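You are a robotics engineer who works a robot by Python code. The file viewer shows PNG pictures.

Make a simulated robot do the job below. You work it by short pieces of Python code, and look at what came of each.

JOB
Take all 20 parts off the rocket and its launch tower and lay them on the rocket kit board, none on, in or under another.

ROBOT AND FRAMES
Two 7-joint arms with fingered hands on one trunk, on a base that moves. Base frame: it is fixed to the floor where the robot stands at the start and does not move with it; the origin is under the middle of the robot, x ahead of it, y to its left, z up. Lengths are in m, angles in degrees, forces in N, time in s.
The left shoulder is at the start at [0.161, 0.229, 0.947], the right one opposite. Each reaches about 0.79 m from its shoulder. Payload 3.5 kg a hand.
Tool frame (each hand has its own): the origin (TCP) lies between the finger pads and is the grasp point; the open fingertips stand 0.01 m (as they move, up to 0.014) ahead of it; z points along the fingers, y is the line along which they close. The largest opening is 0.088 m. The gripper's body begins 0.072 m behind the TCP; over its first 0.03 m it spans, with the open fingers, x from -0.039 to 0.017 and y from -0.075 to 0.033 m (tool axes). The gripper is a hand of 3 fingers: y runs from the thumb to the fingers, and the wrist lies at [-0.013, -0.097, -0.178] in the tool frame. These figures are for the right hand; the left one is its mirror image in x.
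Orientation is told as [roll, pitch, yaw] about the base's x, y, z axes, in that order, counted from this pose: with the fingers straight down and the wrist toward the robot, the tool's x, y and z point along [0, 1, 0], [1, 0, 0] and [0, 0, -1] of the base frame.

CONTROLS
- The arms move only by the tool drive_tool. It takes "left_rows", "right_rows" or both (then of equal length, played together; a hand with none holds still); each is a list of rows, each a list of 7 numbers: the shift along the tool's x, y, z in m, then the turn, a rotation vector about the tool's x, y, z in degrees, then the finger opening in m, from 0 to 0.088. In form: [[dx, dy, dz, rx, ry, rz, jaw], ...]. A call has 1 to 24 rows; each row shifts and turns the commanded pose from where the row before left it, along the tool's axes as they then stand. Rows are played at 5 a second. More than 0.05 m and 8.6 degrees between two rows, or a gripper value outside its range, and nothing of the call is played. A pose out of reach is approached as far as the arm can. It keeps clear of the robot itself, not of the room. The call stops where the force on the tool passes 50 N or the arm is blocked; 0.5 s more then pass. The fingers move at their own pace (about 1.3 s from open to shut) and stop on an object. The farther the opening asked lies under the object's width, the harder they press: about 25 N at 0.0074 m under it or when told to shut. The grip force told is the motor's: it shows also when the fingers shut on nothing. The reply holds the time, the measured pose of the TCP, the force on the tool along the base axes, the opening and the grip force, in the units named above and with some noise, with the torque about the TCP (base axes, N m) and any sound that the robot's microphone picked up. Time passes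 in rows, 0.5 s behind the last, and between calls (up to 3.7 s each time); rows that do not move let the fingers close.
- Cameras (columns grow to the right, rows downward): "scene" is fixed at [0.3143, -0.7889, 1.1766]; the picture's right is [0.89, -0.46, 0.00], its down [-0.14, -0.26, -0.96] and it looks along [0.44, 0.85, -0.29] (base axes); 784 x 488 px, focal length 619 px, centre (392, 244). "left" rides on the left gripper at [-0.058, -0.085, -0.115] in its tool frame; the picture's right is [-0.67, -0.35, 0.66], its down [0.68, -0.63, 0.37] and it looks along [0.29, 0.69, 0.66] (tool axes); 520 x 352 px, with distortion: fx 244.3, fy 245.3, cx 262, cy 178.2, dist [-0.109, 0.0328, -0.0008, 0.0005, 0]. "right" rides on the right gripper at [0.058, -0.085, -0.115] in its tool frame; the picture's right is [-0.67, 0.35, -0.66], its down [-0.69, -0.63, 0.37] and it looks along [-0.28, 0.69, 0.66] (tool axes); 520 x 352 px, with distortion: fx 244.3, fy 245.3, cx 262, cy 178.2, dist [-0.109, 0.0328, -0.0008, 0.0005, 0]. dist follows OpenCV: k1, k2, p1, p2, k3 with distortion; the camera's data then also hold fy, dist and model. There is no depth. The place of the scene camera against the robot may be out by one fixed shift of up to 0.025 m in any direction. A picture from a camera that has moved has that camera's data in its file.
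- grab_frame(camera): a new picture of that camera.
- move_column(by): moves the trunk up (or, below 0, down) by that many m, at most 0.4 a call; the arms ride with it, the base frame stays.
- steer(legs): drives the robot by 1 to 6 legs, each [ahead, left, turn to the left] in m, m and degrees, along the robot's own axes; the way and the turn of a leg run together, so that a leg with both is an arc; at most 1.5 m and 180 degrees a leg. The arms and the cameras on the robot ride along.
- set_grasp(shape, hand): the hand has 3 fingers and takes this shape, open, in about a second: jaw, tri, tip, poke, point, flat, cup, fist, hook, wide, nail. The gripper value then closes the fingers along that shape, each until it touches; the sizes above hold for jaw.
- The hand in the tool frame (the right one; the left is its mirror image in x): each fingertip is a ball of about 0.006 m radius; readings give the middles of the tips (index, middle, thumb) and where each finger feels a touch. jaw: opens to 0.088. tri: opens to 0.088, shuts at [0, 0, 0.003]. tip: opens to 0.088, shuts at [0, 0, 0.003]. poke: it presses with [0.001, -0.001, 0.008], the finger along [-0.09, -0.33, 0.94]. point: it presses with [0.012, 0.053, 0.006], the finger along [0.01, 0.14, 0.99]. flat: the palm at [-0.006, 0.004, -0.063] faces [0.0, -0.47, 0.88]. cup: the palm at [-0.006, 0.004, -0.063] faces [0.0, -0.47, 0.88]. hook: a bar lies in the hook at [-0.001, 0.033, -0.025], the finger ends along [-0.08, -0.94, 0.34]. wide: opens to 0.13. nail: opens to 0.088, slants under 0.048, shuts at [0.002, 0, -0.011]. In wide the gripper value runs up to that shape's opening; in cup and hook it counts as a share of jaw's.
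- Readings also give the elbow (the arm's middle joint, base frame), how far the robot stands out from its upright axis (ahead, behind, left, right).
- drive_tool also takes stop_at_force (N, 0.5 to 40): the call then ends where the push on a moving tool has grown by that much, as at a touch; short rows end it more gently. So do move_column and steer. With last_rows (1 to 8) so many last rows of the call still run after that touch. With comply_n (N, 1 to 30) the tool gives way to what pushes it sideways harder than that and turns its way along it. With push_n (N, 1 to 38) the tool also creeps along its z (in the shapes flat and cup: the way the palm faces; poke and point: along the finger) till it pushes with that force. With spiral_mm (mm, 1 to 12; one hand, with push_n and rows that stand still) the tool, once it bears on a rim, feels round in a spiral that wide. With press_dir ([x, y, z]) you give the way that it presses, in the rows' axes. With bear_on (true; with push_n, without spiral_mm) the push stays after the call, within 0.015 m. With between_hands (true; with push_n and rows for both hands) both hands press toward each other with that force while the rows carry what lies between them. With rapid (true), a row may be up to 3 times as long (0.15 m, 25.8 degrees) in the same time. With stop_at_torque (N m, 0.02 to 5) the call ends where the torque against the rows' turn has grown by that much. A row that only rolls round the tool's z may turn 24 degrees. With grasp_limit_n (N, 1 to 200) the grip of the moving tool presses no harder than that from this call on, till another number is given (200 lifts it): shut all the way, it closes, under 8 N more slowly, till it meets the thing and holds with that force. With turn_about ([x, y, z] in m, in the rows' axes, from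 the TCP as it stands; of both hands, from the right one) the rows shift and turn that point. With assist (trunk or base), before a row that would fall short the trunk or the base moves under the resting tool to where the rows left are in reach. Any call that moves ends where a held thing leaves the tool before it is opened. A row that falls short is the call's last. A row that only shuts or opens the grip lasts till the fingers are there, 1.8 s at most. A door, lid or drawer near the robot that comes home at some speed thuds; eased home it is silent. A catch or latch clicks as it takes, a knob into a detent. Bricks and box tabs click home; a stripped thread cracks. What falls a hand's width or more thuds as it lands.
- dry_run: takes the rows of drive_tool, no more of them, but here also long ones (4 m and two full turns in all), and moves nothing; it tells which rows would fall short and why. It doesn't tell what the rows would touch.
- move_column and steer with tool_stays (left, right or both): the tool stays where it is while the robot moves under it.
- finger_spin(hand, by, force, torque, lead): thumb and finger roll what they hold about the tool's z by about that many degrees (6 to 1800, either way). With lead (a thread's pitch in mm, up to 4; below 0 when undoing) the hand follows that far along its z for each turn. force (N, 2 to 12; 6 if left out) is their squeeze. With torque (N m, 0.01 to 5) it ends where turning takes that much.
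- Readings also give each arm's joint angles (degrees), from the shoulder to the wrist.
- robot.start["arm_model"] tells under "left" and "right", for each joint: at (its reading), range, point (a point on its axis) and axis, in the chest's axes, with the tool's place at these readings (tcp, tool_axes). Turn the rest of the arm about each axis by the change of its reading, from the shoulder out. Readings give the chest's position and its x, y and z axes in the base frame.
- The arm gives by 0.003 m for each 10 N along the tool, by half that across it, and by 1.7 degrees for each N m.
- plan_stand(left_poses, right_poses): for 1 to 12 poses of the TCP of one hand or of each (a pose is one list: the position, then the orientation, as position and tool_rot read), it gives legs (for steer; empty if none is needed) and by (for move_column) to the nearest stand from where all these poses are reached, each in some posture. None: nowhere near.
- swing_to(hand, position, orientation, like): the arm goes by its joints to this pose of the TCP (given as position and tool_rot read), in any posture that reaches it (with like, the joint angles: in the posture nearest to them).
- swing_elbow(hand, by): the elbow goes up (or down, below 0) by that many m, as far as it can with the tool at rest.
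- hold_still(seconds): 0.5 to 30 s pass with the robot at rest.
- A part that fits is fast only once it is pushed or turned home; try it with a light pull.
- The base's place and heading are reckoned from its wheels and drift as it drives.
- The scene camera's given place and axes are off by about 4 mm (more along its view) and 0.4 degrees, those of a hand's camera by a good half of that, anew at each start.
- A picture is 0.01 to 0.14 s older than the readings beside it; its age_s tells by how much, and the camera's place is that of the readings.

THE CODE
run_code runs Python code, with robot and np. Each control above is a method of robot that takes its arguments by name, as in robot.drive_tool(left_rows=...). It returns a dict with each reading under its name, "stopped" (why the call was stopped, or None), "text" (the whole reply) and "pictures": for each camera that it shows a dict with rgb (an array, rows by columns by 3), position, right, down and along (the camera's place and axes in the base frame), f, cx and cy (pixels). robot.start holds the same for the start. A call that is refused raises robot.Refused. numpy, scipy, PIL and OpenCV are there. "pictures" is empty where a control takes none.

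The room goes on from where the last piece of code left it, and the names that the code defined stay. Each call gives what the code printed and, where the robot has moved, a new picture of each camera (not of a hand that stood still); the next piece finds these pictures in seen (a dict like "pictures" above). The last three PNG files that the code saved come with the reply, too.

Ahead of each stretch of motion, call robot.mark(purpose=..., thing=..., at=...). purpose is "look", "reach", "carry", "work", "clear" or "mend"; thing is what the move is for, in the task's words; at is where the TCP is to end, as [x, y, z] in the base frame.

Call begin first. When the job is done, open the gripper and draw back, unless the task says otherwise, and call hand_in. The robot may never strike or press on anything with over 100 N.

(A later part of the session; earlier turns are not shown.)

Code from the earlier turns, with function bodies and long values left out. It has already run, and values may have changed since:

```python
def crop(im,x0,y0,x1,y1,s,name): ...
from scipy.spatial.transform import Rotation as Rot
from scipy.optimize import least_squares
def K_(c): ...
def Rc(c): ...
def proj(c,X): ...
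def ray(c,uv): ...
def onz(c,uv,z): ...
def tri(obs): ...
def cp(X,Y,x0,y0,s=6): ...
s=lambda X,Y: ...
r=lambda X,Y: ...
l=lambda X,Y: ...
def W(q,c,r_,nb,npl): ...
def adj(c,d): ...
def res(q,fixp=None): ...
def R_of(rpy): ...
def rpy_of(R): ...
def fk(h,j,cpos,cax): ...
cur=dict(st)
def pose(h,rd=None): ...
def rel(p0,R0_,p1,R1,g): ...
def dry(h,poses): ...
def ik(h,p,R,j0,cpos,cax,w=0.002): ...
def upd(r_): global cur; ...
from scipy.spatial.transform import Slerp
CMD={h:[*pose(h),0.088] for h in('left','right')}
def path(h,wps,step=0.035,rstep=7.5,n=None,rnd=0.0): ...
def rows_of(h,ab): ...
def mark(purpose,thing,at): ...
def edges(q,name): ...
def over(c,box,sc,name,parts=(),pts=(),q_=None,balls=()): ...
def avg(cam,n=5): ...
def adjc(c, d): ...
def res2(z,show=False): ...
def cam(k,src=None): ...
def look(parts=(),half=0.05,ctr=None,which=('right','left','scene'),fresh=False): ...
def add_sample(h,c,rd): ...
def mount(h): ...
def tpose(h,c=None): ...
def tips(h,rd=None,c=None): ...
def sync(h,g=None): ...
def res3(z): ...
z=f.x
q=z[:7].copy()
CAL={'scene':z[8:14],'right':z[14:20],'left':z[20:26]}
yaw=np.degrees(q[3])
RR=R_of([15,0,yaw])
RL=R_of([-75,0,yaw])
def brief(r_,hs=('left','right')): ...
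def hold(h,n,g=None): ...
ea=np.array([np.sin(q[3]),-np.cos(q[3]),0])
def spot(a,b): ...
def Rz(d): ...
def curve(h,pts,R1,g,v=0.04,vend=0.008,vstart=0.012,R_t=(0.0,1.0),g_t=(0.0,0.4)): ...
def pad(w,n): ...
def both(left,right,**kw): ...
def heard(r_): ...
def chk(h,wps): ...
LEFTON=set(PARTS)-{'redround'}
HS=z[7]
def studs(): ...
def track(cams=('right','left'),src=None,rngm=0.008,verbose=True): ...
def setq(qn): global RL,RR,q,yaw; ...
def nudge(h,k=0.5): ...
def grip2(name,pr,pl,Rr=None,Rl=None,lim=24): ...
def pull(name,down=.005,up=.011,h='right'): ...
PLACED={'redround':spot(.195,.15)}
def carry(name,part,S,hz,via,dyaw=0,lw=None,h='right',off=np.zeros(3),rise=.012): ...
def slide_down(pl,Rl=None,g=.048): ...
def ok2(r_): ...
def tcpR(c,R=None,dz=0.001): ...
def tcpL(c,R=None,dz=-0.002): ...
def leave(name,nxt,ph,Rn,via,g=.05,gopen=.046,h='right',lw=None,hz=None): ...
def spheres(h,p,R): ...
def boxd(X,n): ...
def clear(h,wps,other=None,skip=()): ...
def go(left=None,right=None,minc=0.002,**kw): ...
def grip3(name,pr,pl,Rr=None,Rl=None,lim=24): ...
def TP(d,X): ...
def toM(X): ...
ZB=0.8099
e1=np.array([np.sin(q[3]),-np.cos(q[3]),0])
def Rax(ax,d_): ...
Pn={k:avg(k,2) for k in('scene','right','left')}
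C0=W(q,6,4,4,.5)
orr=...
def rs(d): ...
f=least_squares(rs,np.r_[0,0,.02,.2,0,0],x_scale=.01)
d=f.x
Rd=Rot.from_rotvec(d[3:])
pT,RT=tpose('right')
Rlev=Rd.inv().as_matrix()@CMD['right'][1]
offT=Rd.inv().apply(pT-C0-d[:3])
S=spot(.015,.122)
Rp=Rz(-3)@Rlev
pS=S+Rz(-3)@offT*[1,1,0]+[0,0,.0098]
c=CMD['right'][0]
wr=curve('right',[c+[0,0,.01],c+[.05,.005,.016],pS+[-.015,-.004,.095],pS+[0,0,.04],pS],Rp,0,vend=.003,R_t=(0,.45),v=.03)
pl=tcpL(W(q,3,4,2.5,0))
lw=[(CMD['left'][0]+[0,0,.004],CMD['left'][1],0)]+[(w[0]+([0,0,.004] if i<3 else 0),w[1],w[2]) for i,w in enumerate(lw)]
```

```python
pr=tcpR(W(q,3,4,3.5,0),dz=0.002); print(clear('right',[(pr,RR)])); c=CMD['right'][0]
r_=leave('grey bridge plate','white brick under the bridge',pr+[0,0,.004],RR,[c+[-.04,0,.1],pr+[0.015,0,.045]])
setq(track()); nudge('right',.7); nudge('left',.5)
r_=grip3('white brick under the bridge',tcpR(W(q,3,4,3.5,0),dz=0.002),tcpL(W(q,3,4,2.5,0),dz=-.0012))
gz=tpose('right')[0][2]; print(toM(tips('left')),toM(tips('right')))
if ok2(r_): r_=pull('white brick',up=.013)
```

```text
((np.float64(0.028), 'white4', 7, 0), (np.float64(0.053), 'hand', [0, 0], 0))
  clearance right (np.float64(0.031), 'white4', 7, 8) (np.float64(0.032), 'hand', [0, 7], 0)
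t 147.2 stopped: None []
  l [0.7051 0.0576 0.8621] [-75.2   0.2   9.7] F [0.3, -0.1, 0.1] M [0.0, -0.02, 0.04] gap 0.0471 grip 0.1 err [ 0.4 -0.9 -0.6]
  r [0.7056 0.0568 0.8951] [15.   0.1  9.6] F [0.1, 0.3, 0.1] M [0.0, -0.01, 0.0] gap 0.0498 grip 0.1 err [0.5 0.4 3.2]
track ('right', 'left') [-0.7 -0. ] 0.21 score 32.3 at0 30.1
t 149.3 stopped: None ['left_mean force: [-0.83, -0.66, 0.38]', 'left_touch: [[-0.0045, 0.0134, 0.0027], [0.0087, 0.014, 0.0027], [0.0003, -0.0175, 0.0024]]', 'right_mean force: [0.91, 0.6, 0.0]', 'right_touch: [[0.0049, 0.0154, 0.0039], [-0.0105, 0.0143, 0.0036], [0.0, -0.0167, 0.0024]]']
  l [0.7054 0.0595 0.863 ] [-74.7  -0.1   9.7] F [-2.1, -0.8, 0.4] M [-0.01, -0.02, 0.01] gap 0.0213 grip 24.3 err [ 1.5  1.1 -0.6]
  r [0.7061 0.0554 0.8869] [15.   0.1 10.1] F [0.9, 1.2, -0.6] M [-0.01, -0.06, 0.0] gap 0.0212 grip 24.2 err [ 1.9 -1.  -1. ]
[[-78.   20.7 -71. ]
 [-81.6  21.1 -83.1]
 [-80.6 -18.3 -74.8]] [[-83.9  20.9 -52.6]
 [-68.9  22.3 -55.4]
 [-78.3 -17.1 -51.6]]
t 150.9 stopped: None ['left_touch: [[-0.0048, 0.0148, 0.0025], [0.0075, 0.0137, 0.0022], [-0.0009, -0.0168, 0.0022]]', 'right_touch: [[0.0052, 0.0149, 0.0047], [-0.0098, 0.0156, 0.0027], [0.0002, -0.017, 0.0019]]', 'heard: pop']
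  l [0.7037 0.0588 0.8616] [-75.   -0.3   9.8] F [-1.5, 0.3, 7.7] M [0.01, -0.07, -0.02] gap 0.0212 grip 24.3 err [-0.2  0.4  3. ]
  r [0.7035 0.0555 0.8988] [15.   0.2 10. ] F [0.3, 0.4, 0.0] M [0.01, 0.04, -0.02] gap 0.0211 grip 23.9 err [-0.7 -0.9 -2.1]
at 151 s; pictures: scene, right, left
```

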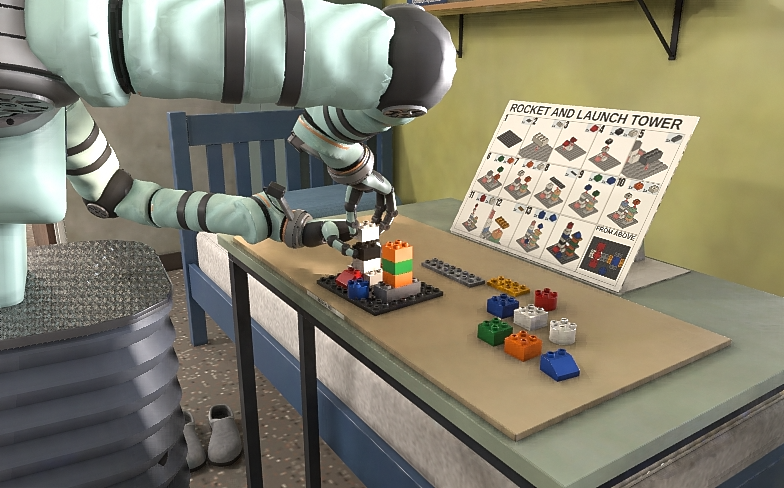

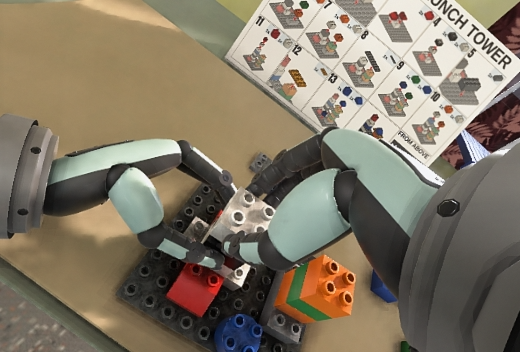

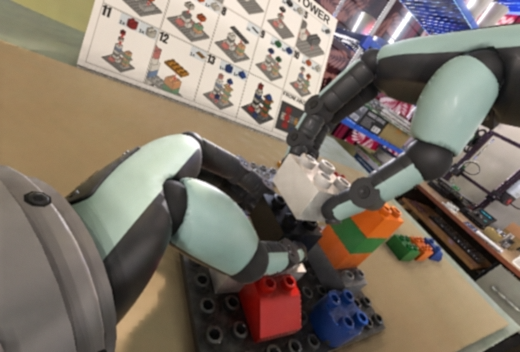

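```python
hz=gz-W(q,3,4,3,0)[2]; print(hz)
LEFTON.discard('white4'); LROLL=-62; setq(track())
pl=tcpL(W(q,3,4,1.5,0),dz=.003)-RL[:,2]*.04; c,R_,_=CMD['left']; c=c+[0,0,.004]; sl=Slerp([0,1],Rot.from_matrix([R_,RL]))
lw=[(c,R_,.06)]*3+[(c+(pl-c)*t,sl(t).as_matrix(),.088) for t in(.1,.3,.55,.8,1)]
r_=carry('white brick','white4',spot(.338,-.052),hz,[W(q,5,4,6,0)+[0,0,.004],W(q,11,3.5,6,0)+[0,0,.004]],dyaw=-4,lw=lw)
```

```text
0.013233465165793157
track ('right', 'left') [-1.3 -0.6] -0.43 score 29.1 at0 17.5
15 [19, 19, 26, 37, 35, 34]
  clearance left (np.float64(0.026), 'black3', 7, 0) (np.float64(0.076), 'hand', [0, 0], 0)
  clearance right (np.float64(0.049), 'board', 7, 14) (np.float64(0.076), 'hand', [0, 0], 0)
t 154.3 stopped: None ['right_touch: [[0.0057, 0.0134, 0.003], [-0.0099, 0.014, 0.0031], [0.0001, -0.0169, 0.0011]]']
  l [0.6955 0.0915 0.8676] [-61.9   0.1   9.6] F [0.2, 0.3, 0.4] M [-0.04, -0.01, 0.0] gap 0.0818 grip 0.1 err [-1.6 -1.1 -0.4]
  r [ 0.7129 -0.3107  0.8221] [15.1 -0.3  6.3] F [-1.3, 0.1, 7.7] M [0.03, 0.02, 0.03] gap 0.0212 grip 24.2 err [-0.   2.2 -0.2]
at 154 s; pictures: scene, right, left
```

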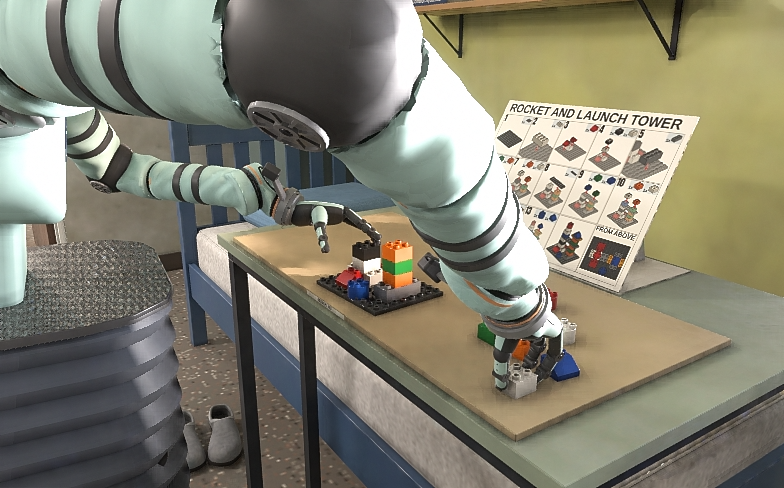

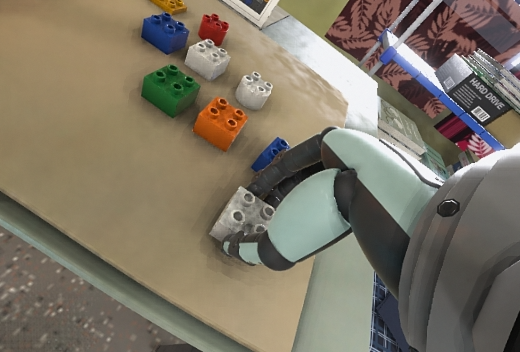

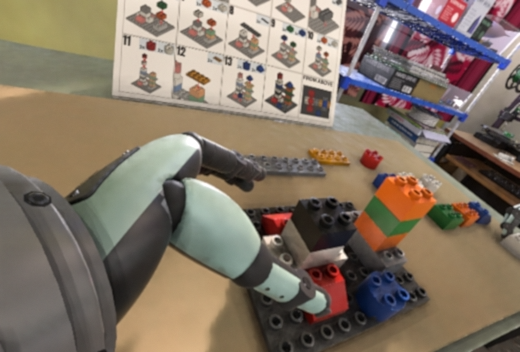

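```python
mark('reach','lower white brick, to hold it',tcpL(W(q,3,4,1.5,0)))
r_=upd(robot.set_grasp(shape='tip',hand='left')); brief(r_); CMD['left'][2]=.088
print(r_['left_fingertips'],toM(tips('left')))
look([],ctr=pose('left')[0],which=('left','scene'),half=.09)
```

```text
t 155.4 stopped: None ['right_touch: [[0.0064, 0.0148, 0.0029], [-0.0093, 0.0137, 0.0032], [0.0, -0.017, 0.0022]]']
  l [0.6957 0.0919 0.8675] [-61.9   0.    9.6] F [0.0, -0.4, 0.0] M [-0.03, 0.01, -0.03] gap 0.083 grip 0.0 err [-1.3 -0.6 -0.5]
  r [ 0.7129 -0.3108  0.8221] [15.1 -0.3  6.3] F [-0.4, 1.2, 7.7] M [-0.01, 0.02, 0.05] gap 0.0212 grip 24.2 err [-0.   2.2 -0.2]
[[-0.0005, 0.0494, 0.002], [0.0078, -0.0029, -0.0369], [-0.0001, -0.0498, 0.001]] [[-114.1   49.5  -69.8]
 [-152.2   -2.9  -58.8]
 [-115.   -49.7  -69.6]]
at 155 s; pictures: scene, a.png
```

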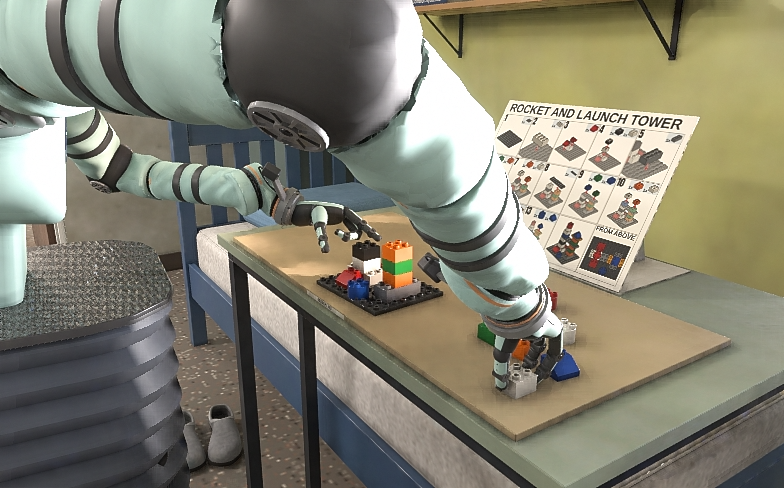

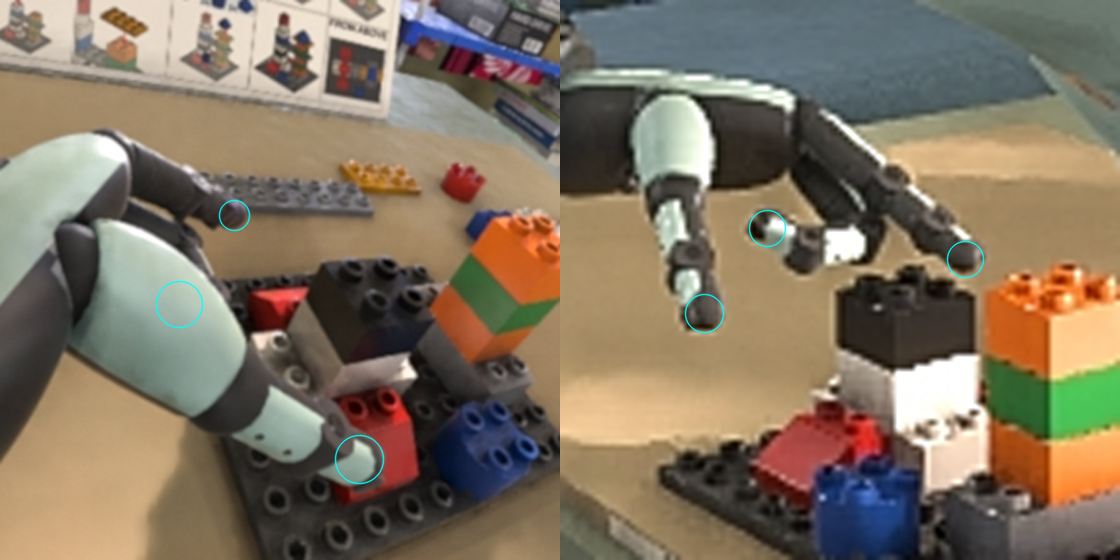

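```python
c=adjc(avg('scene',3),CAL['scene']); p,R=tpose('left')
ks=[]
for xx in(.009,.013):
  X=[]
  ctr=pose('left')[0]; uv=proj(c,ctr)[0]; hw=int(.09*c['f']/((ctr-c['position'])@c['along'])); x0=int(uv[0]-hw);y0=int(uv[1]-hw); sc=560/(2*hw)
  for U in[(767,228),(803,250),(867,245),(815,170)]:
    v=ray(c,cp(U[0]-560,U[1],x0,y0,sc)); t=(xx-(c['position']-p)@R[:,0])/(v@R[:,0]); X.append(R.T@(c['position']+t*v-p))
  print(xx,np.round(X,4))
over(c,(305,190,395,270),11,'a.png',pts=[p+R@np.array(k) for k in[(.008,-.003,-.037),(.010,.008,-.025),(.012,.03,-.025),(.012,.03,-.06)]])
```

```text
0.009 [[ 0.009  -0.002  -0.0379]
 [ 0.009   0.0046 -0.0252]
 [ 0.009   0.0276 -0.0216]
 [ 0.009   0.0298 -0.0599]]
0.013 [[ 0.013   0.0013 -0.0417]
 [ 0.013   0.0079 -0.0288]
 [ 0.013   0.0311 -0.0253]
 [ 0.013   0.0332 -0.0638]]
at 155 s; pictures: a.png
```

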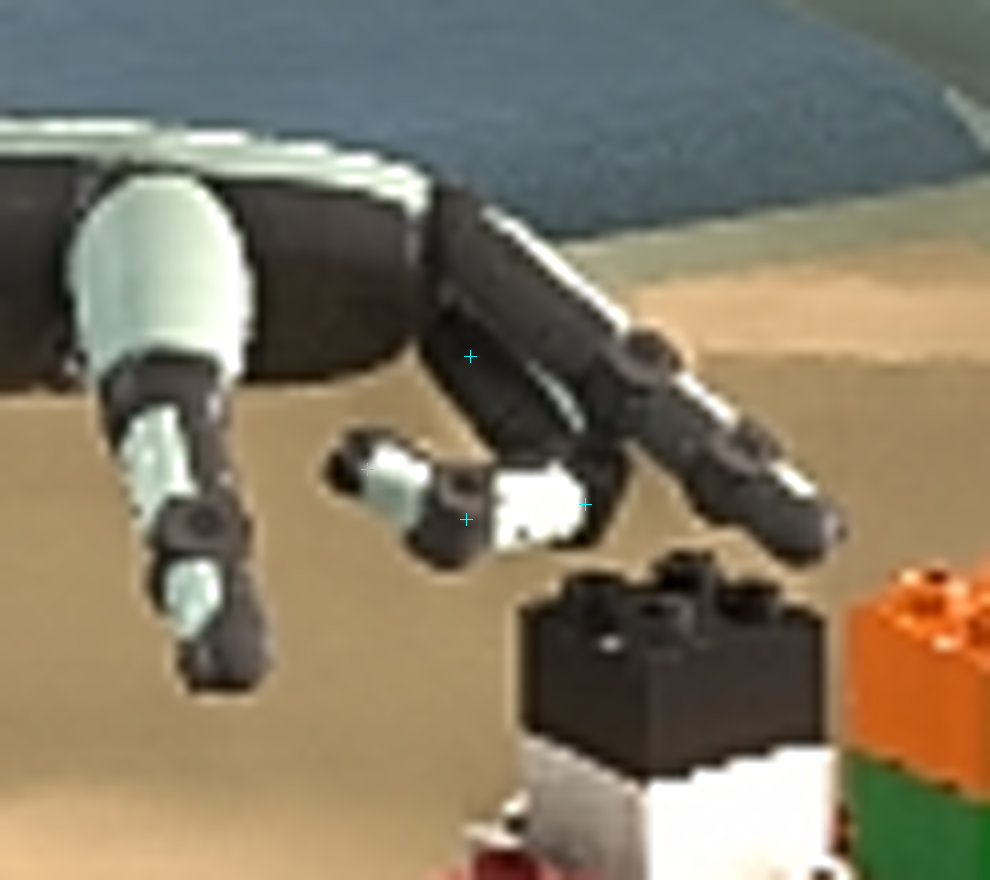

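```python
LROLL=-58; setq(track(('left',)))
def tipL(c,R=None): R=RL if R is None else R; return c-R@np.array([0,0,.0025])
pl=tipL(W(q,2.8,4,1.5,0)+[0,0,.0035]); c=CMD['left'][0]
lw=[(c,RL,.05)]*4+[(c+(pl-c)*t+[0,0,.003*np.sin(np.pi*t)],RL,.05) for t in(.1,.3,.55,.78,.93,1)]
R20=R_of([20,0,yaw]); pr=tcpR(W(q,3.05,4,2.5,0),R20,dz=0.002); print(clear('right',[(pr,R20)],lw[-1:]))
r_=leave('white brick','black brick of the rocket',pr+[0,0,.004],R20,[W(q,11,3.5,6,0)+[0,0,.004],W(q,5,4,6,0)+[0,0,.0],pr+[0,-.001,.035]],lw=lw)
setq(track()); print(toM(tips('left')),toM(tips('right')),toM([W(q,2,3,1,0)+[0,0,HS],W(q,2,3,2,0)]))
look(['white2'],half=.05)
```

```text
track ('left',) [0.1 0. ] 0.21 score 21.0 at0 20.7
((np.float64(0.026), 'black3', 7, 0), (np.float64(0.024), 'hand', [0, 0], 0))
  clearance left (np.float64(0.022), 'black3', 7, 13) (np.float64(0.027), 'hand', [0, 0], 13)
  clearance right (np.float64(0.03), 'orange4', 7, 13) (np.float64(0.027), 'hand', [0, 0], 13)
t 161.3 stopped: None []
  l [0.7008 0.0594 0.8501] [-58.    0.1   9.7] F [-1.3, 0.9, -0.1] M [0.03, -0.02, 0.0] gap 0.0503 grip 0.0 err [-0.1 -1.1  0.2]
  r [0.7056 0.0533 0.8711] [20.1  0.2 10.1] F [1.0, 0.2, 0.2] M [0.02, 0.0, -0.02] gap 0.0501 grip 0.1 err [ 2.2 -1.6 -1.7]
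track ('right', 'left') [ 0.5 -0.9] -0.13 score 33.8 at0 28.5
[[ -81.8   30.2  -88.4]
 [-122.7   -3.7  -72.2]
 [ -81.7  -33.1  -88. ]] [[-85.   33.8 -67.5]
 [-70.6  33.3 -72.9]
 [-78.1 -29.7 -68.4]] [[-94.6 -15.8 -96.3]
 [-94.6 -15.8 -82.2]]
at 161 s; pictures: scene, right, left, a.png
```

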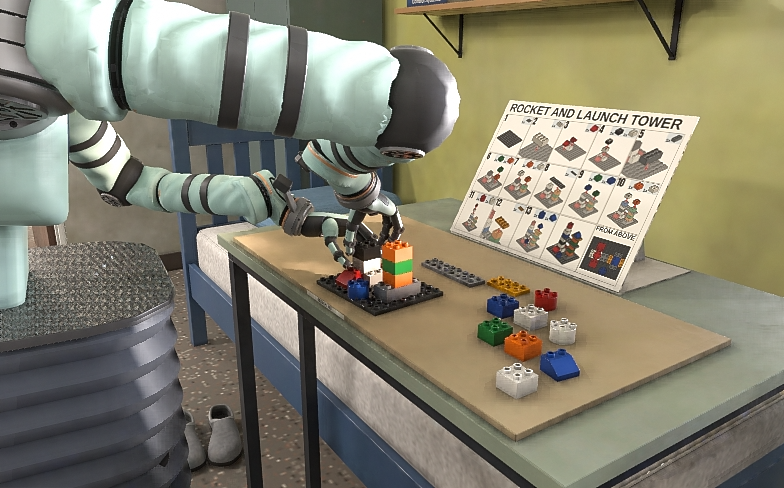

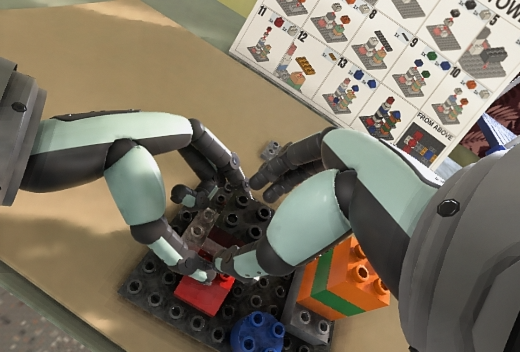

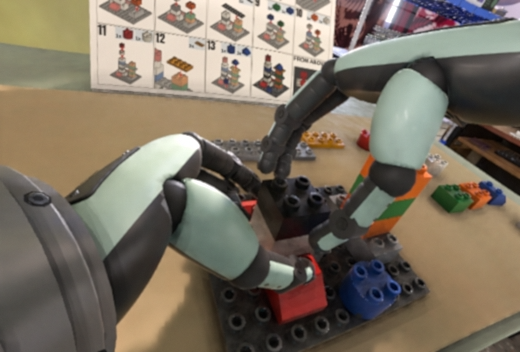

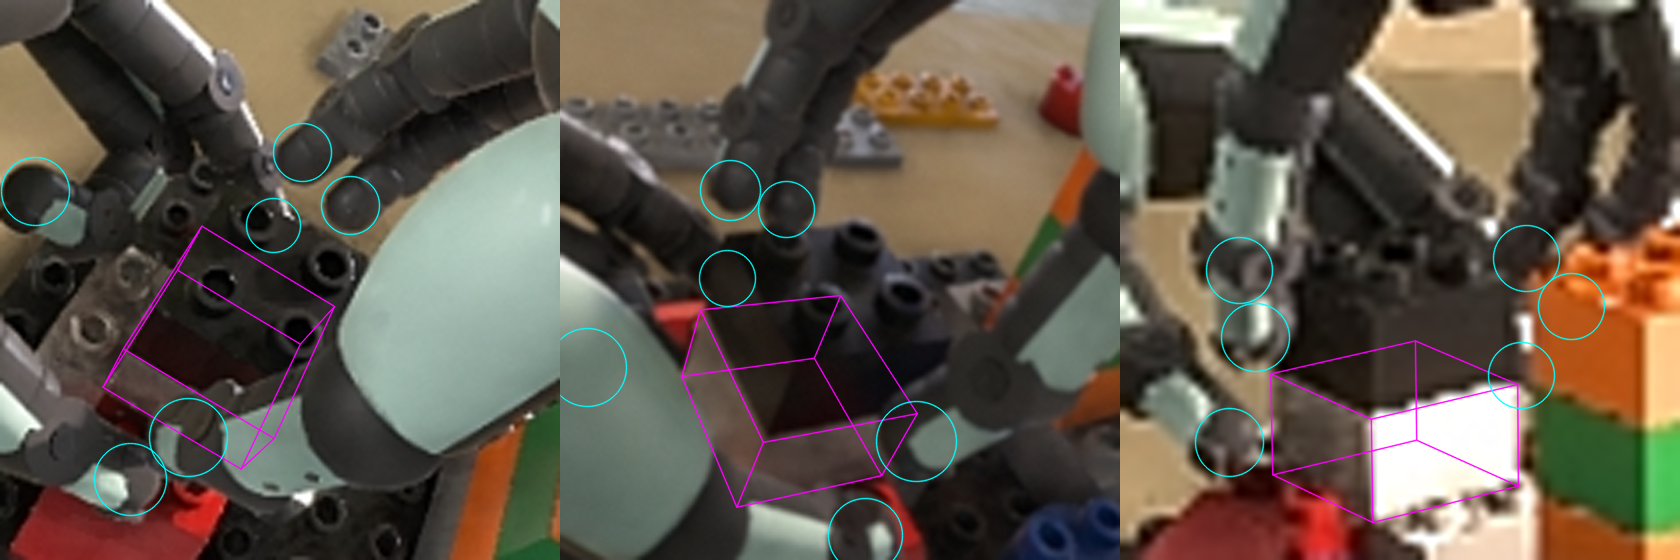

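```python
nudge('right',.7); nudge('left',.5); R20=R_of([20,0,yaw])
r_=grip3('black brick of the rocket',tcpR(W(q,3.05,4,2.5,0),R20,dz=0.002),tipL(W(q,2.8,4,1.5,0)+[0,0,.003]),Rr=R20)
gz=tpose('right')[0][2]; print(toM(tips('left')),toM(tips('right')))
if ok2(r_) and r_['left_grasp_force']>12: r_=pull('black brick',up=.013)
```

```text
t 163.3 stopped: None ['left_mean force: [-0.33, -0.38, -0.09]', 'left_touch: [[0.0005, 0.0151, 0.003], -, [-0.0001, -0.0156, 0.0019]]', 'right_mean force: [0.34, 0.36, 0.75]', 'right_touch: [[0.003, 0.0138, 0.0031], [-0.0088, 0.0135, 0.0025], [-0.0001, -0.0184, 0.0031]]']
  l [0.7009 0.059  0.8497] [-57.9   0.1   9.5] F [-1.5, -0.8, 0.0] M [0.03, 0.03, -0.1] gap 0.0228 grip 24.2 err [-0.5 -0.6  0.3]
  r [0.705  0.0551 0.8674] [19.7 -0.1  9.6] F [-0.3, 0.2, 0.0] M [-0.02, -0.02, 0.04] gap 0.0215 grip 23.8 err [ 1.   1.2 -1.5]
[[ -81.6   17.2  -89.2]
 [-125.7   -3.9  -69.1]
 [ -82.2  -21.   -88.5]] [[-83.4  19.7 -72.4]
 [-71.3  19.2 -75.2]
 [-81.3 -18.  -72.2]]
t 164.9 stopped: None ['left_touch: [[0.0001, 0.0154, 0.0027], -, [-0.0021, -0.0164, 0.0029]]', 'right_touch: [[0.0031, 0.0149, 0.0026], [-0.0092, 0.0148, 0.0047], [-0.0001, -0.0187, 0.0025]]', 'heard: pop']
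  l [0.6996 0.0592 0.8474] [-58.2  -0.2   9.6] F [1.8, 0.8, 8.6] M [-0.04, -0.08, -0.03] gap 0.0229 grip 24.2 err [-1.9 -0.3  3. ]
  r [0.7025 0.0552 0.88  ] [20.2 -0.4  9.5] F [-0.3, 0.3, 0.7] M [-0.03, 0.03, 0.0] gap 0.021 grip 24.1 err [-1.5  1.3 -1.8]
at 165 s; pictures: scene, right, left
```

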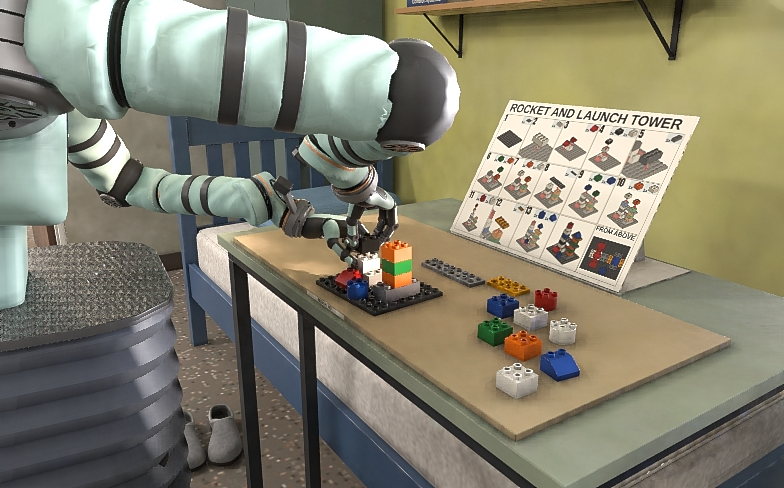

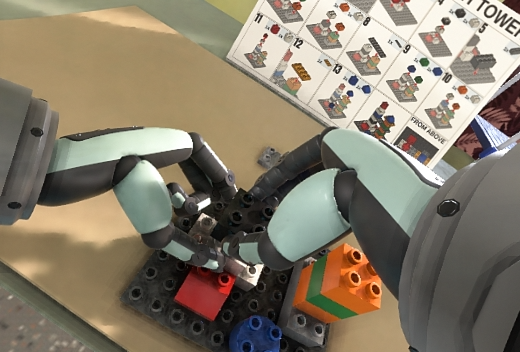

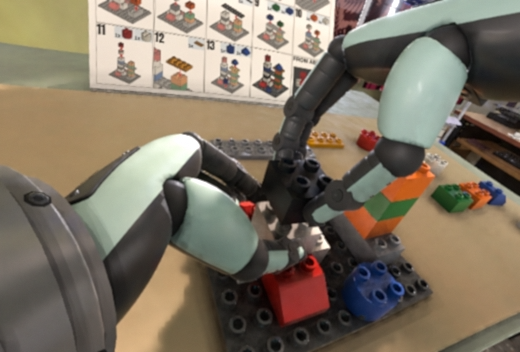

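```python
hz=gz-W(q,3,4,2,0)[2]+.0012; print(hz)
LEFTON.discard('black3'); setq(track())
pl=tipL(W(q,1.42,4,.5,0)+[0,0,.004]); c,R_,_=CMD['left']; c=c+[0,0,.0045]
up=np.r_[pl[:2],c[2]]
lw=[(c,R_,.046)]*3+[(c+(up-c)*t,RL,.046) for t in(.3,.7,.95)]+[(up+(pl-up)*t,RL,.046) for t in(.15,.5,.85,1)]
r_=carry('black brick','black3',spot(.288,-.052),hz,[W(q,3.6,4,5,0)+[0,0,.006],W(q,6,4,6,0)+[0,0,.0],W(q,11,3.5,6,0)+[0,0,.002]],dyaw=-3,lw=lw)
print(toM(tips('left')))
```

```text
0.01398428882219429
track ('right', 'left') [-3.8  0.7] 0.35 score 33.8 at0 2.2
14 [14, 18, 27, 32, 30, 30]
  clearance left (np.float64(0.026), 'white2', 7, 2) (np.float64(0.045), 'hand', [0, 0], 0)
  clearance right (np.float64(0.048), 'board', 7, 13) (np.float64(0.045), 'hand', [0, 0], 0)
t 168.7 stopped: None ['right_touch: [[0.0012, 0.0144, 0.0034], [-0.0093, 0.0143, 0.0032], [-0.0021, -0.0186, 0.0021]]']
  l [0.6935 0.0824 0.8295] [-57.8   0.1   9.7] F [0.3, -0.3, -0.4] M [-0.01, -0.02, 0.04] gap 0.0462 grip 0.0 err [-0.2  0.7 -1.8]
  r [ 0.7042 -0.264   0.8229] [20.2 -0.4  6.2] F [1.0, -0.5, 2.8] M [-0.06, 0.0, 0.01] gap 0.0212 grip 24.4 err [-2.3 -0.7 -0.1]
[[-104.1   29.2 -108.9]
 [-144.3   -2.8  -91.7]
 [-104.6  -30.  -108.6]]
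at 169 s; pictures: scene, right, left
```

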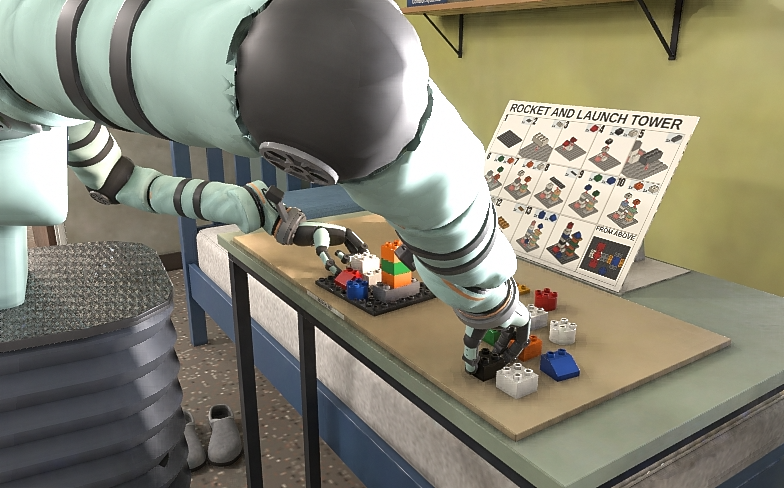

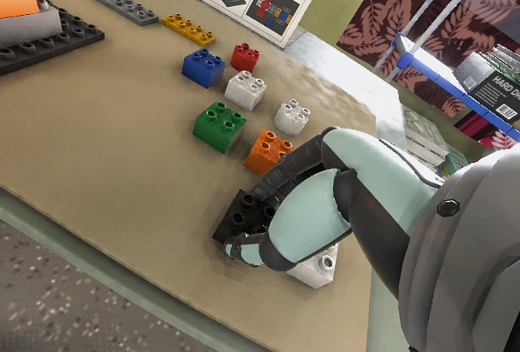

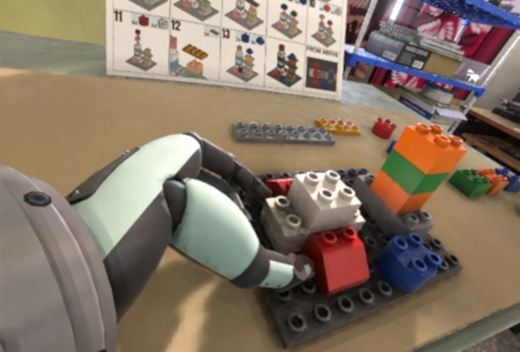

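```python
print('base drift',(q[:2]-z[:2])*1000,np.degrees(q[3]-z[3]))
def tcpR(c,R=None,dz=0.001): R=RR if R is None else R; return c+[0,0,dz]-R@np.array([-0.001,-0.0028,0.0025])
def tipL(c,R=None): R=RL if R is None else R; return c-R@np.array([0,-.0032,.0025])
R8=R_of([8,0,yaw]); pr=tcpR(W(q,3.05,4,1.5,0),R8,dz=0.0038); print(clear('right',[(pr,R8)]))
r_=leave('black brick','lower white brick of the rocket',pr+[0,0,.004],R8,[W(q,11,3.5,6,0)+[0,0,.0],W(q,5.5,4,6,0)+[0,0,-.003],pr+[0,-.001,.04]])
setq(track()); nudge('right',.7); nudge('left',.5); R8=R_of([8,0,yaw])
r_=grip3('lower white brick of the rocket',tcpR(W(q,3.05,4,1.5,0),R8,dz=0.004),tipL(W(q,1.42,4,.5,0)+[0,0,.004]),Rr=R8)
gz=tpose('right')[0][2]; print(toM(tips('left')),toM(tips('right')))
if ok2(r_) and r_['left_grasp_force']>12: r_=pull('lower white brick',down=.009,up=.013)
```

```text
base drift [-17.52797346  -5.00810986] 2.608844211961902
((np.float64(0.028), 'orange4', 2, 0), (np.float64(0.018), 'hand', [0, 0], 0))
  clearance right (np.float64(0.03), 'orange4', 2, 12) (np.float64(0.02), 'hand', [0, 0], 12)
t 174.5 stopped: None []
  l [0.6934 0.0832 0.8305] [-58.    0.1   9.7] F [0.3, -0.5, 1.2] M [-0.01, -0.03, -0.04] gap 0.0462 grip 0.0 err [-0.3  1.6 -0.8]
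  r [0.7025 0.0549 0.8535] [ 7.8 -0.1  9.9] F [0.6, 0.4, 0.0] M [0.01, -0.02, 0.01] gap 0.0491 grip 0.2 err [ 1.4 -0.4 -1.9]
track ('right', 'left') [ 1.8 -0.4] 0.12 score 36.3 at0 14.5
t 176.6 stopped: None ['left_mean force: [-0.61, -0.74, 0.26]', 'left_touch: [[-0.001, 0.0154, 0.0026], -, [-0.0007, -0.017, 0.0019]]', 'right_mean force: [0.48, 0.69, 0.22]', 'right_touch: [[0.0042, 0.015, 0.0029], [-0.0092, 0.014, 0.0035], [-0.0006, -0.0172, 0.0022]]']
  l [0.6976 0.0819 0.8291] [-58.    0.3  10.2] F [-0.7, -0.8, 0.0] M [-0.02, 0.05, -0.04] gap 0.0222 grip 23.4 err [-1.   0.1 -2.2]
  r [0.7034 0.0571 0.8506] [ 7.9 -0.1 10. ] F [0.3, 1.5, 0.0] M [-0.01, 0.01, 0.02] gap 0.0224 grip 23.9 err [ 0.5  2.2 -1. ]
[[-102.7   18.5 -108.5]
 [-149.3   -0.8  -88.5]
 [-104.3  -17.4 -108.8]] [[-85.1  21.8 -88.6]
 [-70.5  22.  -90.4]
 [-81.2 -16.8 -87.8]]
t 178.9 stopped: None ['left_touch: [[-0.003, 0.0139, 0.0031], -, [-0.0031, -0.0165, 0.0024]]', 'right_touch: [[0.0034, 0.0143, 0.0031], [-0.0103, 0.015, 0.0042], [-0.0001, -0.0169, 0.0026]]', 'heard: pop']
  l [0.6989 0.0829 0.8274] [-58.4  -0.2   9.8] F [-0.8, 1.2, 14.0] M [-0.05, -0.02, -0.1] gap 0.0229 grip 23.4 err [0.3 1.1 5.1]
  r [0.7013 0.0564 0.8656] [ 7.8 -0.2  9.9] F [-0.1, 0.2, 0.1] M [-0.01, 0.02, 0.01] gap 0.0213 grip 24.0 err [-1.6  1.4  0.9]
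at 179 s; pictures: scene, right, left
```

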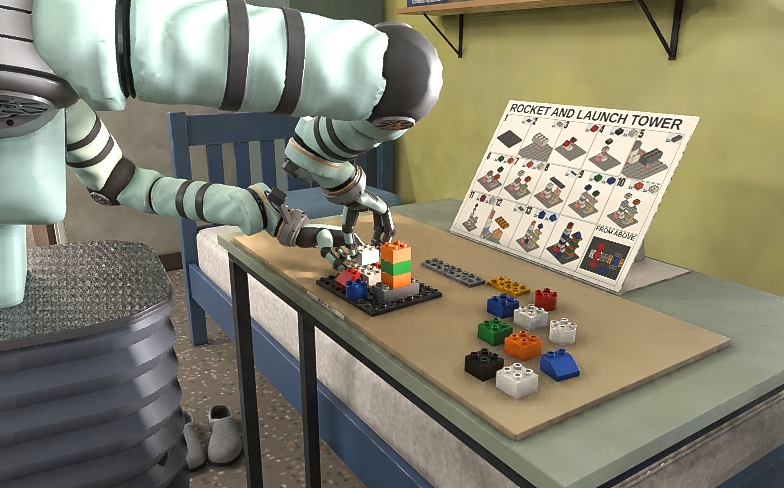

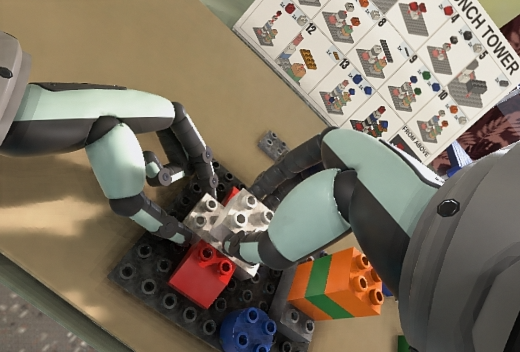

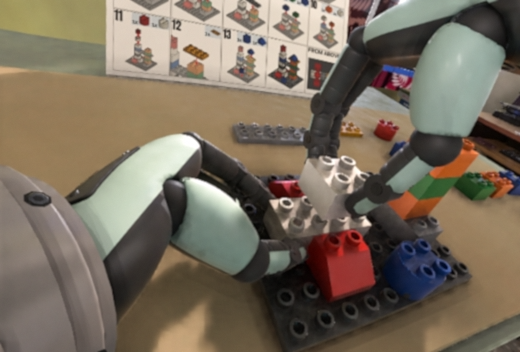

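```python
hz=gz-W(q,3,4,1,0)[2]+.0008; print(hz)
LEFTON.discard('white2'); setq(track())
pl=tipL(W(q,7.8,4,2.5,0)+[0,0,-.001]); c,R_,_=CMD['left']; c=c+[0,0,.008]
lw=[(c-[0,0,.003],R_,.048)]+[(c,R_,.048)]*3
save=CMD['left']; CMD['left']=[c,R_,.048]
lw+=curve('left',[c+[0,0,.02],np.r_[c[:2],pl[2]+.003]+e1*.018,pl+[0,0,.002]-e1*.02,pl],RL,.048,v=.02,vstart=.007,vend=.005); CMD['left']=save
r_=carry('lower white brick','white2',spot(.238,-.052),hz,[W(q,3.4,4,4,0)+[0,0,.01],W(q,6,4,6,0)+[0,0,.002],W(q,11,3.5,6,0)+[0,0,.004]],dyaw=0,lw=lw)
print(toM(tips('left')))
```

```text
0.01591918551362823
track ('right', 'left') [-0.5 -0.3] -1.54 score 34.5 at0 21.5
14 [20, 18, 15, 11, 8, 8]
  clearance left (np.float64(0.023), 'orange4', 7, 13) (np.float64(0.039), 'hand', [0, 0], 0)
  clearance right (np.float64(0.047), 'orange4', 7, 0) (np.float64(0.039), 'hand', [0, 0], 0)
t 182.2 stopped: None ['right_touch: [[0.004, 0.0148, 0.0025], [-0.0091, 0.0149, 0.004], [-0.0022, -0.0169, 0.0025]]']
  l [ 0.7153 -0.017   0.8657] [-58.1  -0.1   8.6] F [0.2, 1.2, -0.1] M [-0.02, 0.0, 0.0] gap 0.0488 grip 0.1 err [0.7 0.8 1.3]
  r [ 0.6995 -0.2141  0.825 ] [8.2 0.  9.9] F [-0.9, -1.0, 4.2] M [0.02, -0.05, -0.02] gap 0.0212 grip 23.8 err [-0.6 -0.4 -0. ]
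[[ -2.6  33.9 -71.3]
 [-44.3   0.6 -55.6]
 [ -5.2 -27.8 -71.8]]
at 182 s; pictures: scene, right, left
```

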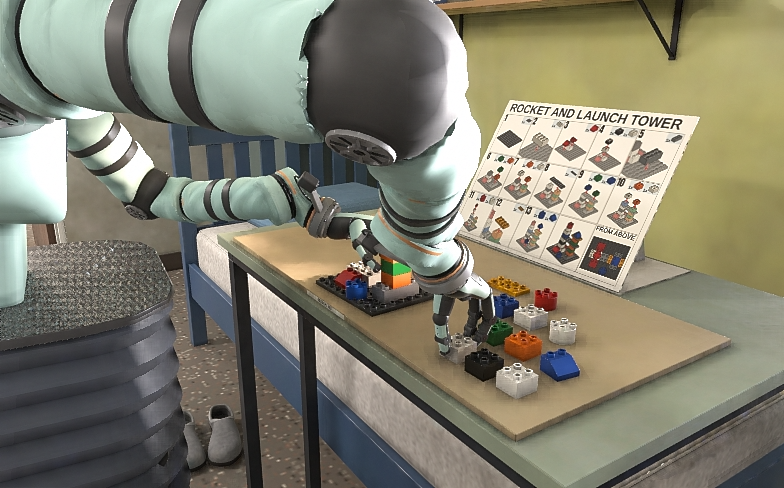

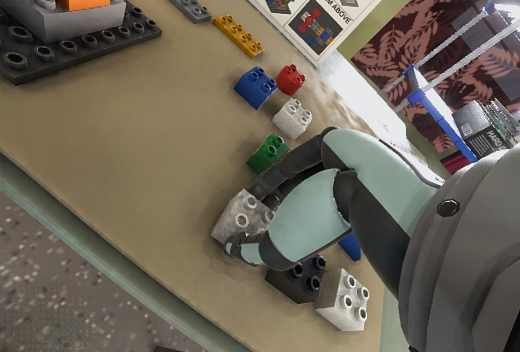

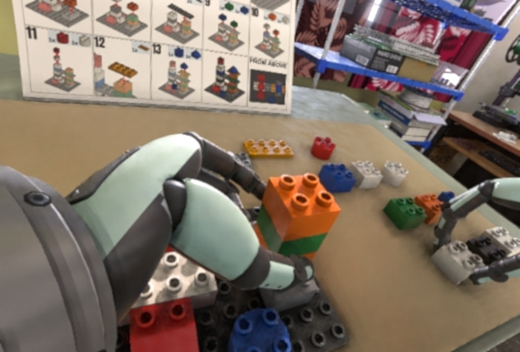

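```python
R20=R_of([20,0,yaw]); pr=tcpR(W(q,8.05,4,3.5,0),R20,dz=0.002); print(clear('right',[(pr,R20)]))
r_=leave('lower white brick','middle orange brick of the tower',pr+[0,0,.004],R20,[W(q,11,3.5,5.6,0),pr+[0,-.005,.034]])
setq(track()); nudge('right',.7); nudge('left',.5); R20=R_of([20,0,yaw])
r_=grip3('middle orange brick of the tower',tcpR(W(q,8.05,4,3.5,0),R20,dz=0.0025),tipL(W(q,7.8,4,2.5,0)+[0,0,-.001]),Rr=R20)
gz=tpose('right')[0][2]; print(toM(tips('left')),toM(tips('right')))
if ok2(r_) and r_['left_grasp_force']>12: r_=pull('middle orange brick',down=.006,up=.013)
```

```text
((np.float64(0.027), 'orange4', 7, 0), (np.float64(0.027), 'hand', [0, 0], 0))
  clearance right (np.float64(0.031), 'orange4', 7, 9) (np.float64(0.029), 'hand', [0, 0], 9)
t 187.8 stopped: None []
  l [ 0.7144 -0.0168  0.8641] [-58.2  -0.1   8.6] F [0.0, -0.2, -0.4] M [0.0, 0.0, -0.02] gap 0.0488 grip 0.1 err [-0.2  1.1 -0.3]
  r [ 0.7133 -0.022   0.8921] [20.  -0.2  8.2] F [0.6, 0.2, -0.4] M [0.01, 0.01, 0.02] gap 0.0494 grip 0.1 err [-1.7  1.8  0.2]
track ('right', 'left') [-0.1 -1.4] -0.03 score 37.4 at0 21.6
t 190.1 stopped: None ['left_mean force: [-0.22, -0.76, 0.06]', 'left_touch: [[-0.0013, 0.013, 0.003], -, [0.0001, -0.0182, 0.0028]]', 'right_mean force: [0.64, 0.24, 0.0]', 'right_touch: [[0.0037, 0.0148, 0.0029], [-0.01, 0.015, 0.0024], [-0.0006, -0.0168, 0.0022]]']
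  l [ 0.7149 -0.0207  0.865 ] [-57.8  -0.1   8.6] F [-0.3, -0.7, 0.1] M [-0.02, 0.05, 0.01] gap 0.0208 grip 23.7 err [ 0.4 -1.4  0.5]
  r [ 0.7141 -0.0257  0.889 ] [20.2  0.2  8.8] F [1.1, 1.1, -0.5] M [0.03, -0.02, 0.01] gap 0.0223 grip 23.5 err [-0.9 -0.4  0.6]
[[ -1.5  19.5 -72.7]
 [-46.5  -0.  -52.9]
 [ -1.  -17.5 -73.4]] [[ -3.6  19.7 -49. ]
 [  9.1  19.9 -54.2]
 [  0.3 -18.4 -49.4]]
t 191.8 stopped: None ['left_touch: [[-0.0009, 0.0138, 0.0027], -, [-0.001, -0.0181, 0.0029]]', 'right_touch: [[0.0038, 0.0147, 0.0026], [-0.0107, 0.015, 0.0027], [-0.0002, -0.0175, 0.0022]]', 'heard: pop']
  l [ 0.7155 -0.0201  0.862 ] [-58.2  -0.4   8.5] F [0.8, 0.0, 10.7] M [0.0, -0.05, -0.07] gap 0.0207 grip 24.4 err [ 1.1 -0.8  3.5]
  r [ 0.7133 -0.0247  0.901 ] [20.3  0.1  8.7] F [0.6, -0.2, -0.4] M [0.0, 0.0, -0.01] gap 0.0218 grip 23.6 err [-1.6  0.6 -0.4]
at 192 s; pictures: scene, right, left
```

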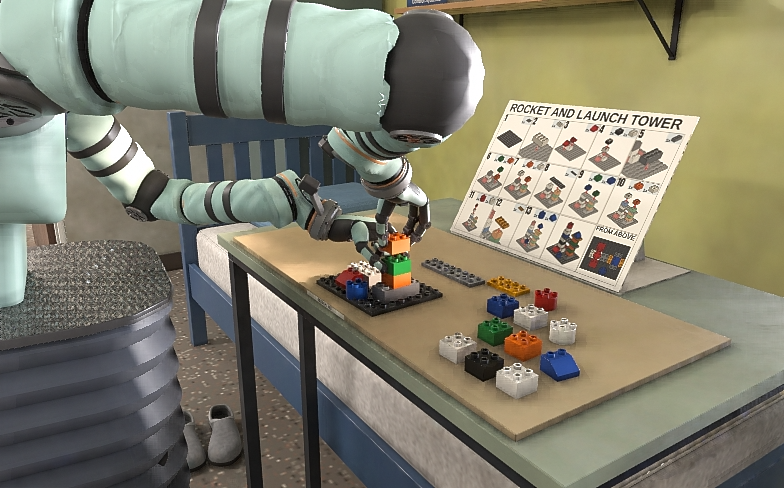

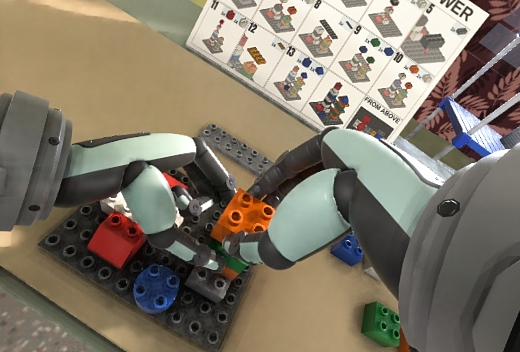

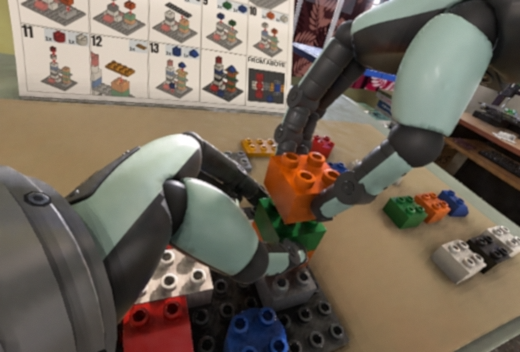

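```python
hz=gz-W(q,8,4,3,0)[2]+.001; print(hz)
LEFTON.discard('orange4'); setq(track())
pl=tipL(W(q,7.8,4,1.5,0)+[0,0,.0035]); print(clear('left',[(pl,RL)]))
r_=carry('middle orange brick','orange4',spot(.188,-.052),hz,[W(q,11,3.5,5,0)+[0,0,.004]],dyaw=1,lw=slide_down(pl,g=.046))
R20=R_of([20,0,yaw]); pr=tcpR(W(q,8.05,4,2.5,0),R20,dz=0.002); print(clear('right',[(pr,R20)]))
if not r_['stopped'] and r_['right_finger_gap']>.018:
    r_=leave('middle orange brick','lower green brick of the tower',pr+[0,0,.004],R20,[W(q,11,3.5,4.6,0),pr+[0,-.005,.034]],hz=hz-.001)
    setq(track()); nudge('right',.7); nudge('left',.5); R20=R_of([20,0,yaw])
    r_=grip3('lower green brick of the tower',tcpR(W(q,8.05,4,2.5,0),R20,dz=0.0025),tipL(W(q,7.8,4,1.5,0)+[0,0,.003]),Rr=R20)
    gz=tpose('right')[0][2]; print(toM(tips('left')),toM(tips('right')))
    if ok2(r_) and r_['left_grasp_force']>12: r_=pull('lower green brick',down=.006,up=.013)
```

```text
0.016307183414559057
track ('right', 'left') [ 0.9 -1.7] -0.57 score 34.0 at0 20.2
((np.float64(0.018), 'rednear', 2, 0), (np.float64(0.046), 'hand', [0, 0], 0))
9 [14, 15, 12, 12]
  clearance left (np.float64(0.018), 'rednear', 2, 8) (np.float64(0.05), 'hand', [0, 0], 0)
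  clearance right (np.float64(0.05), 'board', 7, 8) (np.float64(0.05), 'hand', [0, 0], 0)
t 194.1 stopped: None ['right_touch: [[0.003, 0.0146, 0.0029], [-0.0093, 0.0152, 0.0033], [-0.0005, -0.0167, 0.0023]]']
  l [ 0.7154 -0.0232  0.848 ] [-57.7   0.    8.1] F [0.0, 0.1, 0.5] M [0.02, 0.0, 0.02] gap 0.0459 grip 0.0 err [ 0.5 -2.1 -1.9]
  r [ 0.6926 -0.1641  0.8241] [20.5  0.1  9.8] F [0.3, -0.3, 0.0] M [-0.04, -0.02, 0.0] gap 0.0218 grip 24.0 err [-1.1  0.1 -1.3]
((np.float64(0.027), 'green3', 7, 0), (np.float64(0.024), 'hand', [0, 0], 0))
  clearance right (np.float64(0.031), 'green3', 7, 7) (np.float64(0.027), 'hand', [0, 0], 7)
t 197.7 stopped: None []
  l [ 0.7146 -0.021   0.8487] [-57.7  -0.1   8.2] F [-0.3, 0.3, 0.2] M [0.01, -0.04, 0.01] gap 0.0459 grip 0.1 err [-0.3  0.1 -1.2]
  r [ 0.7151 -0.0278  0.872 ] [20.1  0.2  8.3] F [-0.4, -0.6, -0.8] M [-0.02, -0.01, 0.0] gap 0.0493 grip 0.0 err [-0.2 -0.8 -0.8]
track ('right', 'left') [0.8 1.2] -1.07 score 28.6 at0 14.8
t 199.6 stopped: None ['left_mean force: [-1.16, -0.46, 0.29]', 'left_touch: [[0.0004, 0.0151, 0.0036], -, [0.0003, -0.018, 0.0019]]', 'right_mean force: [1.05, 0.25, -0.01]', 'right_touch: [[0.0059, 0.0149, 0.0024], [-0.0091, 0.0156, 0.0036], [-0.0006, -0.0169, 0.0027]]']
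  l [ 0.7163 -0.0216  0.8499] [-57.9   0.    6.8] F [-1.3, 0.3, 0.5] M [0.0, -0.03, -0.01] gap 0.0214 grip 24.0 err [ 1.3 -1.5  0.5]
  r [ 0.717  -0.025   0.8699] [20.2  0.2  6.8] F [0.9, 0.1, -0.4] M [0.02, 0.06, 0.0] gap 0.0221 grip 24.0 err [1.8 1.  0.6]
[[ -1.   21.5 -88.2]
 [-45.8   0.9 -69.2]
 [ -2.2 -16.2 -87.9]] [[ -6.4  22.9 -68.2]
 [  7.7  21.6 -73. ]
 [ -0.7 -15.2 -69.2]]
t 201.1 stopped: None ['left_touch: [[-0.0002, 0.0139, 0.0023], -, [-0.0016, -0.0177, 0.0019]]', 'right_touch: [[0.0062, 0.0135, 0.0035], [-0.0094, 0.0148, 0.002], [0.0011, -0.0176, 0.0013]]', 'heard: pop']
  l [ 0.7157 -0.021   0.8472] [-58.1  -0.2   6.8] F [0.0, 0.6, 11.7] M [0.01, -0.06, -0.03] gap 0.0214 grip 24.5 err [ 0.8 -0.9  3.8]
  r [ 0.7136 -0.0265  0.8823] [20.   0.1  6.8] F [-0.1, 0.2, -0.6] M [0.02, -0.01, 0.01] gap 0.0216 grip 23.8 err [-1.7 -0.4 -0. ]
at 201 s; pictures: scene, right, left
```

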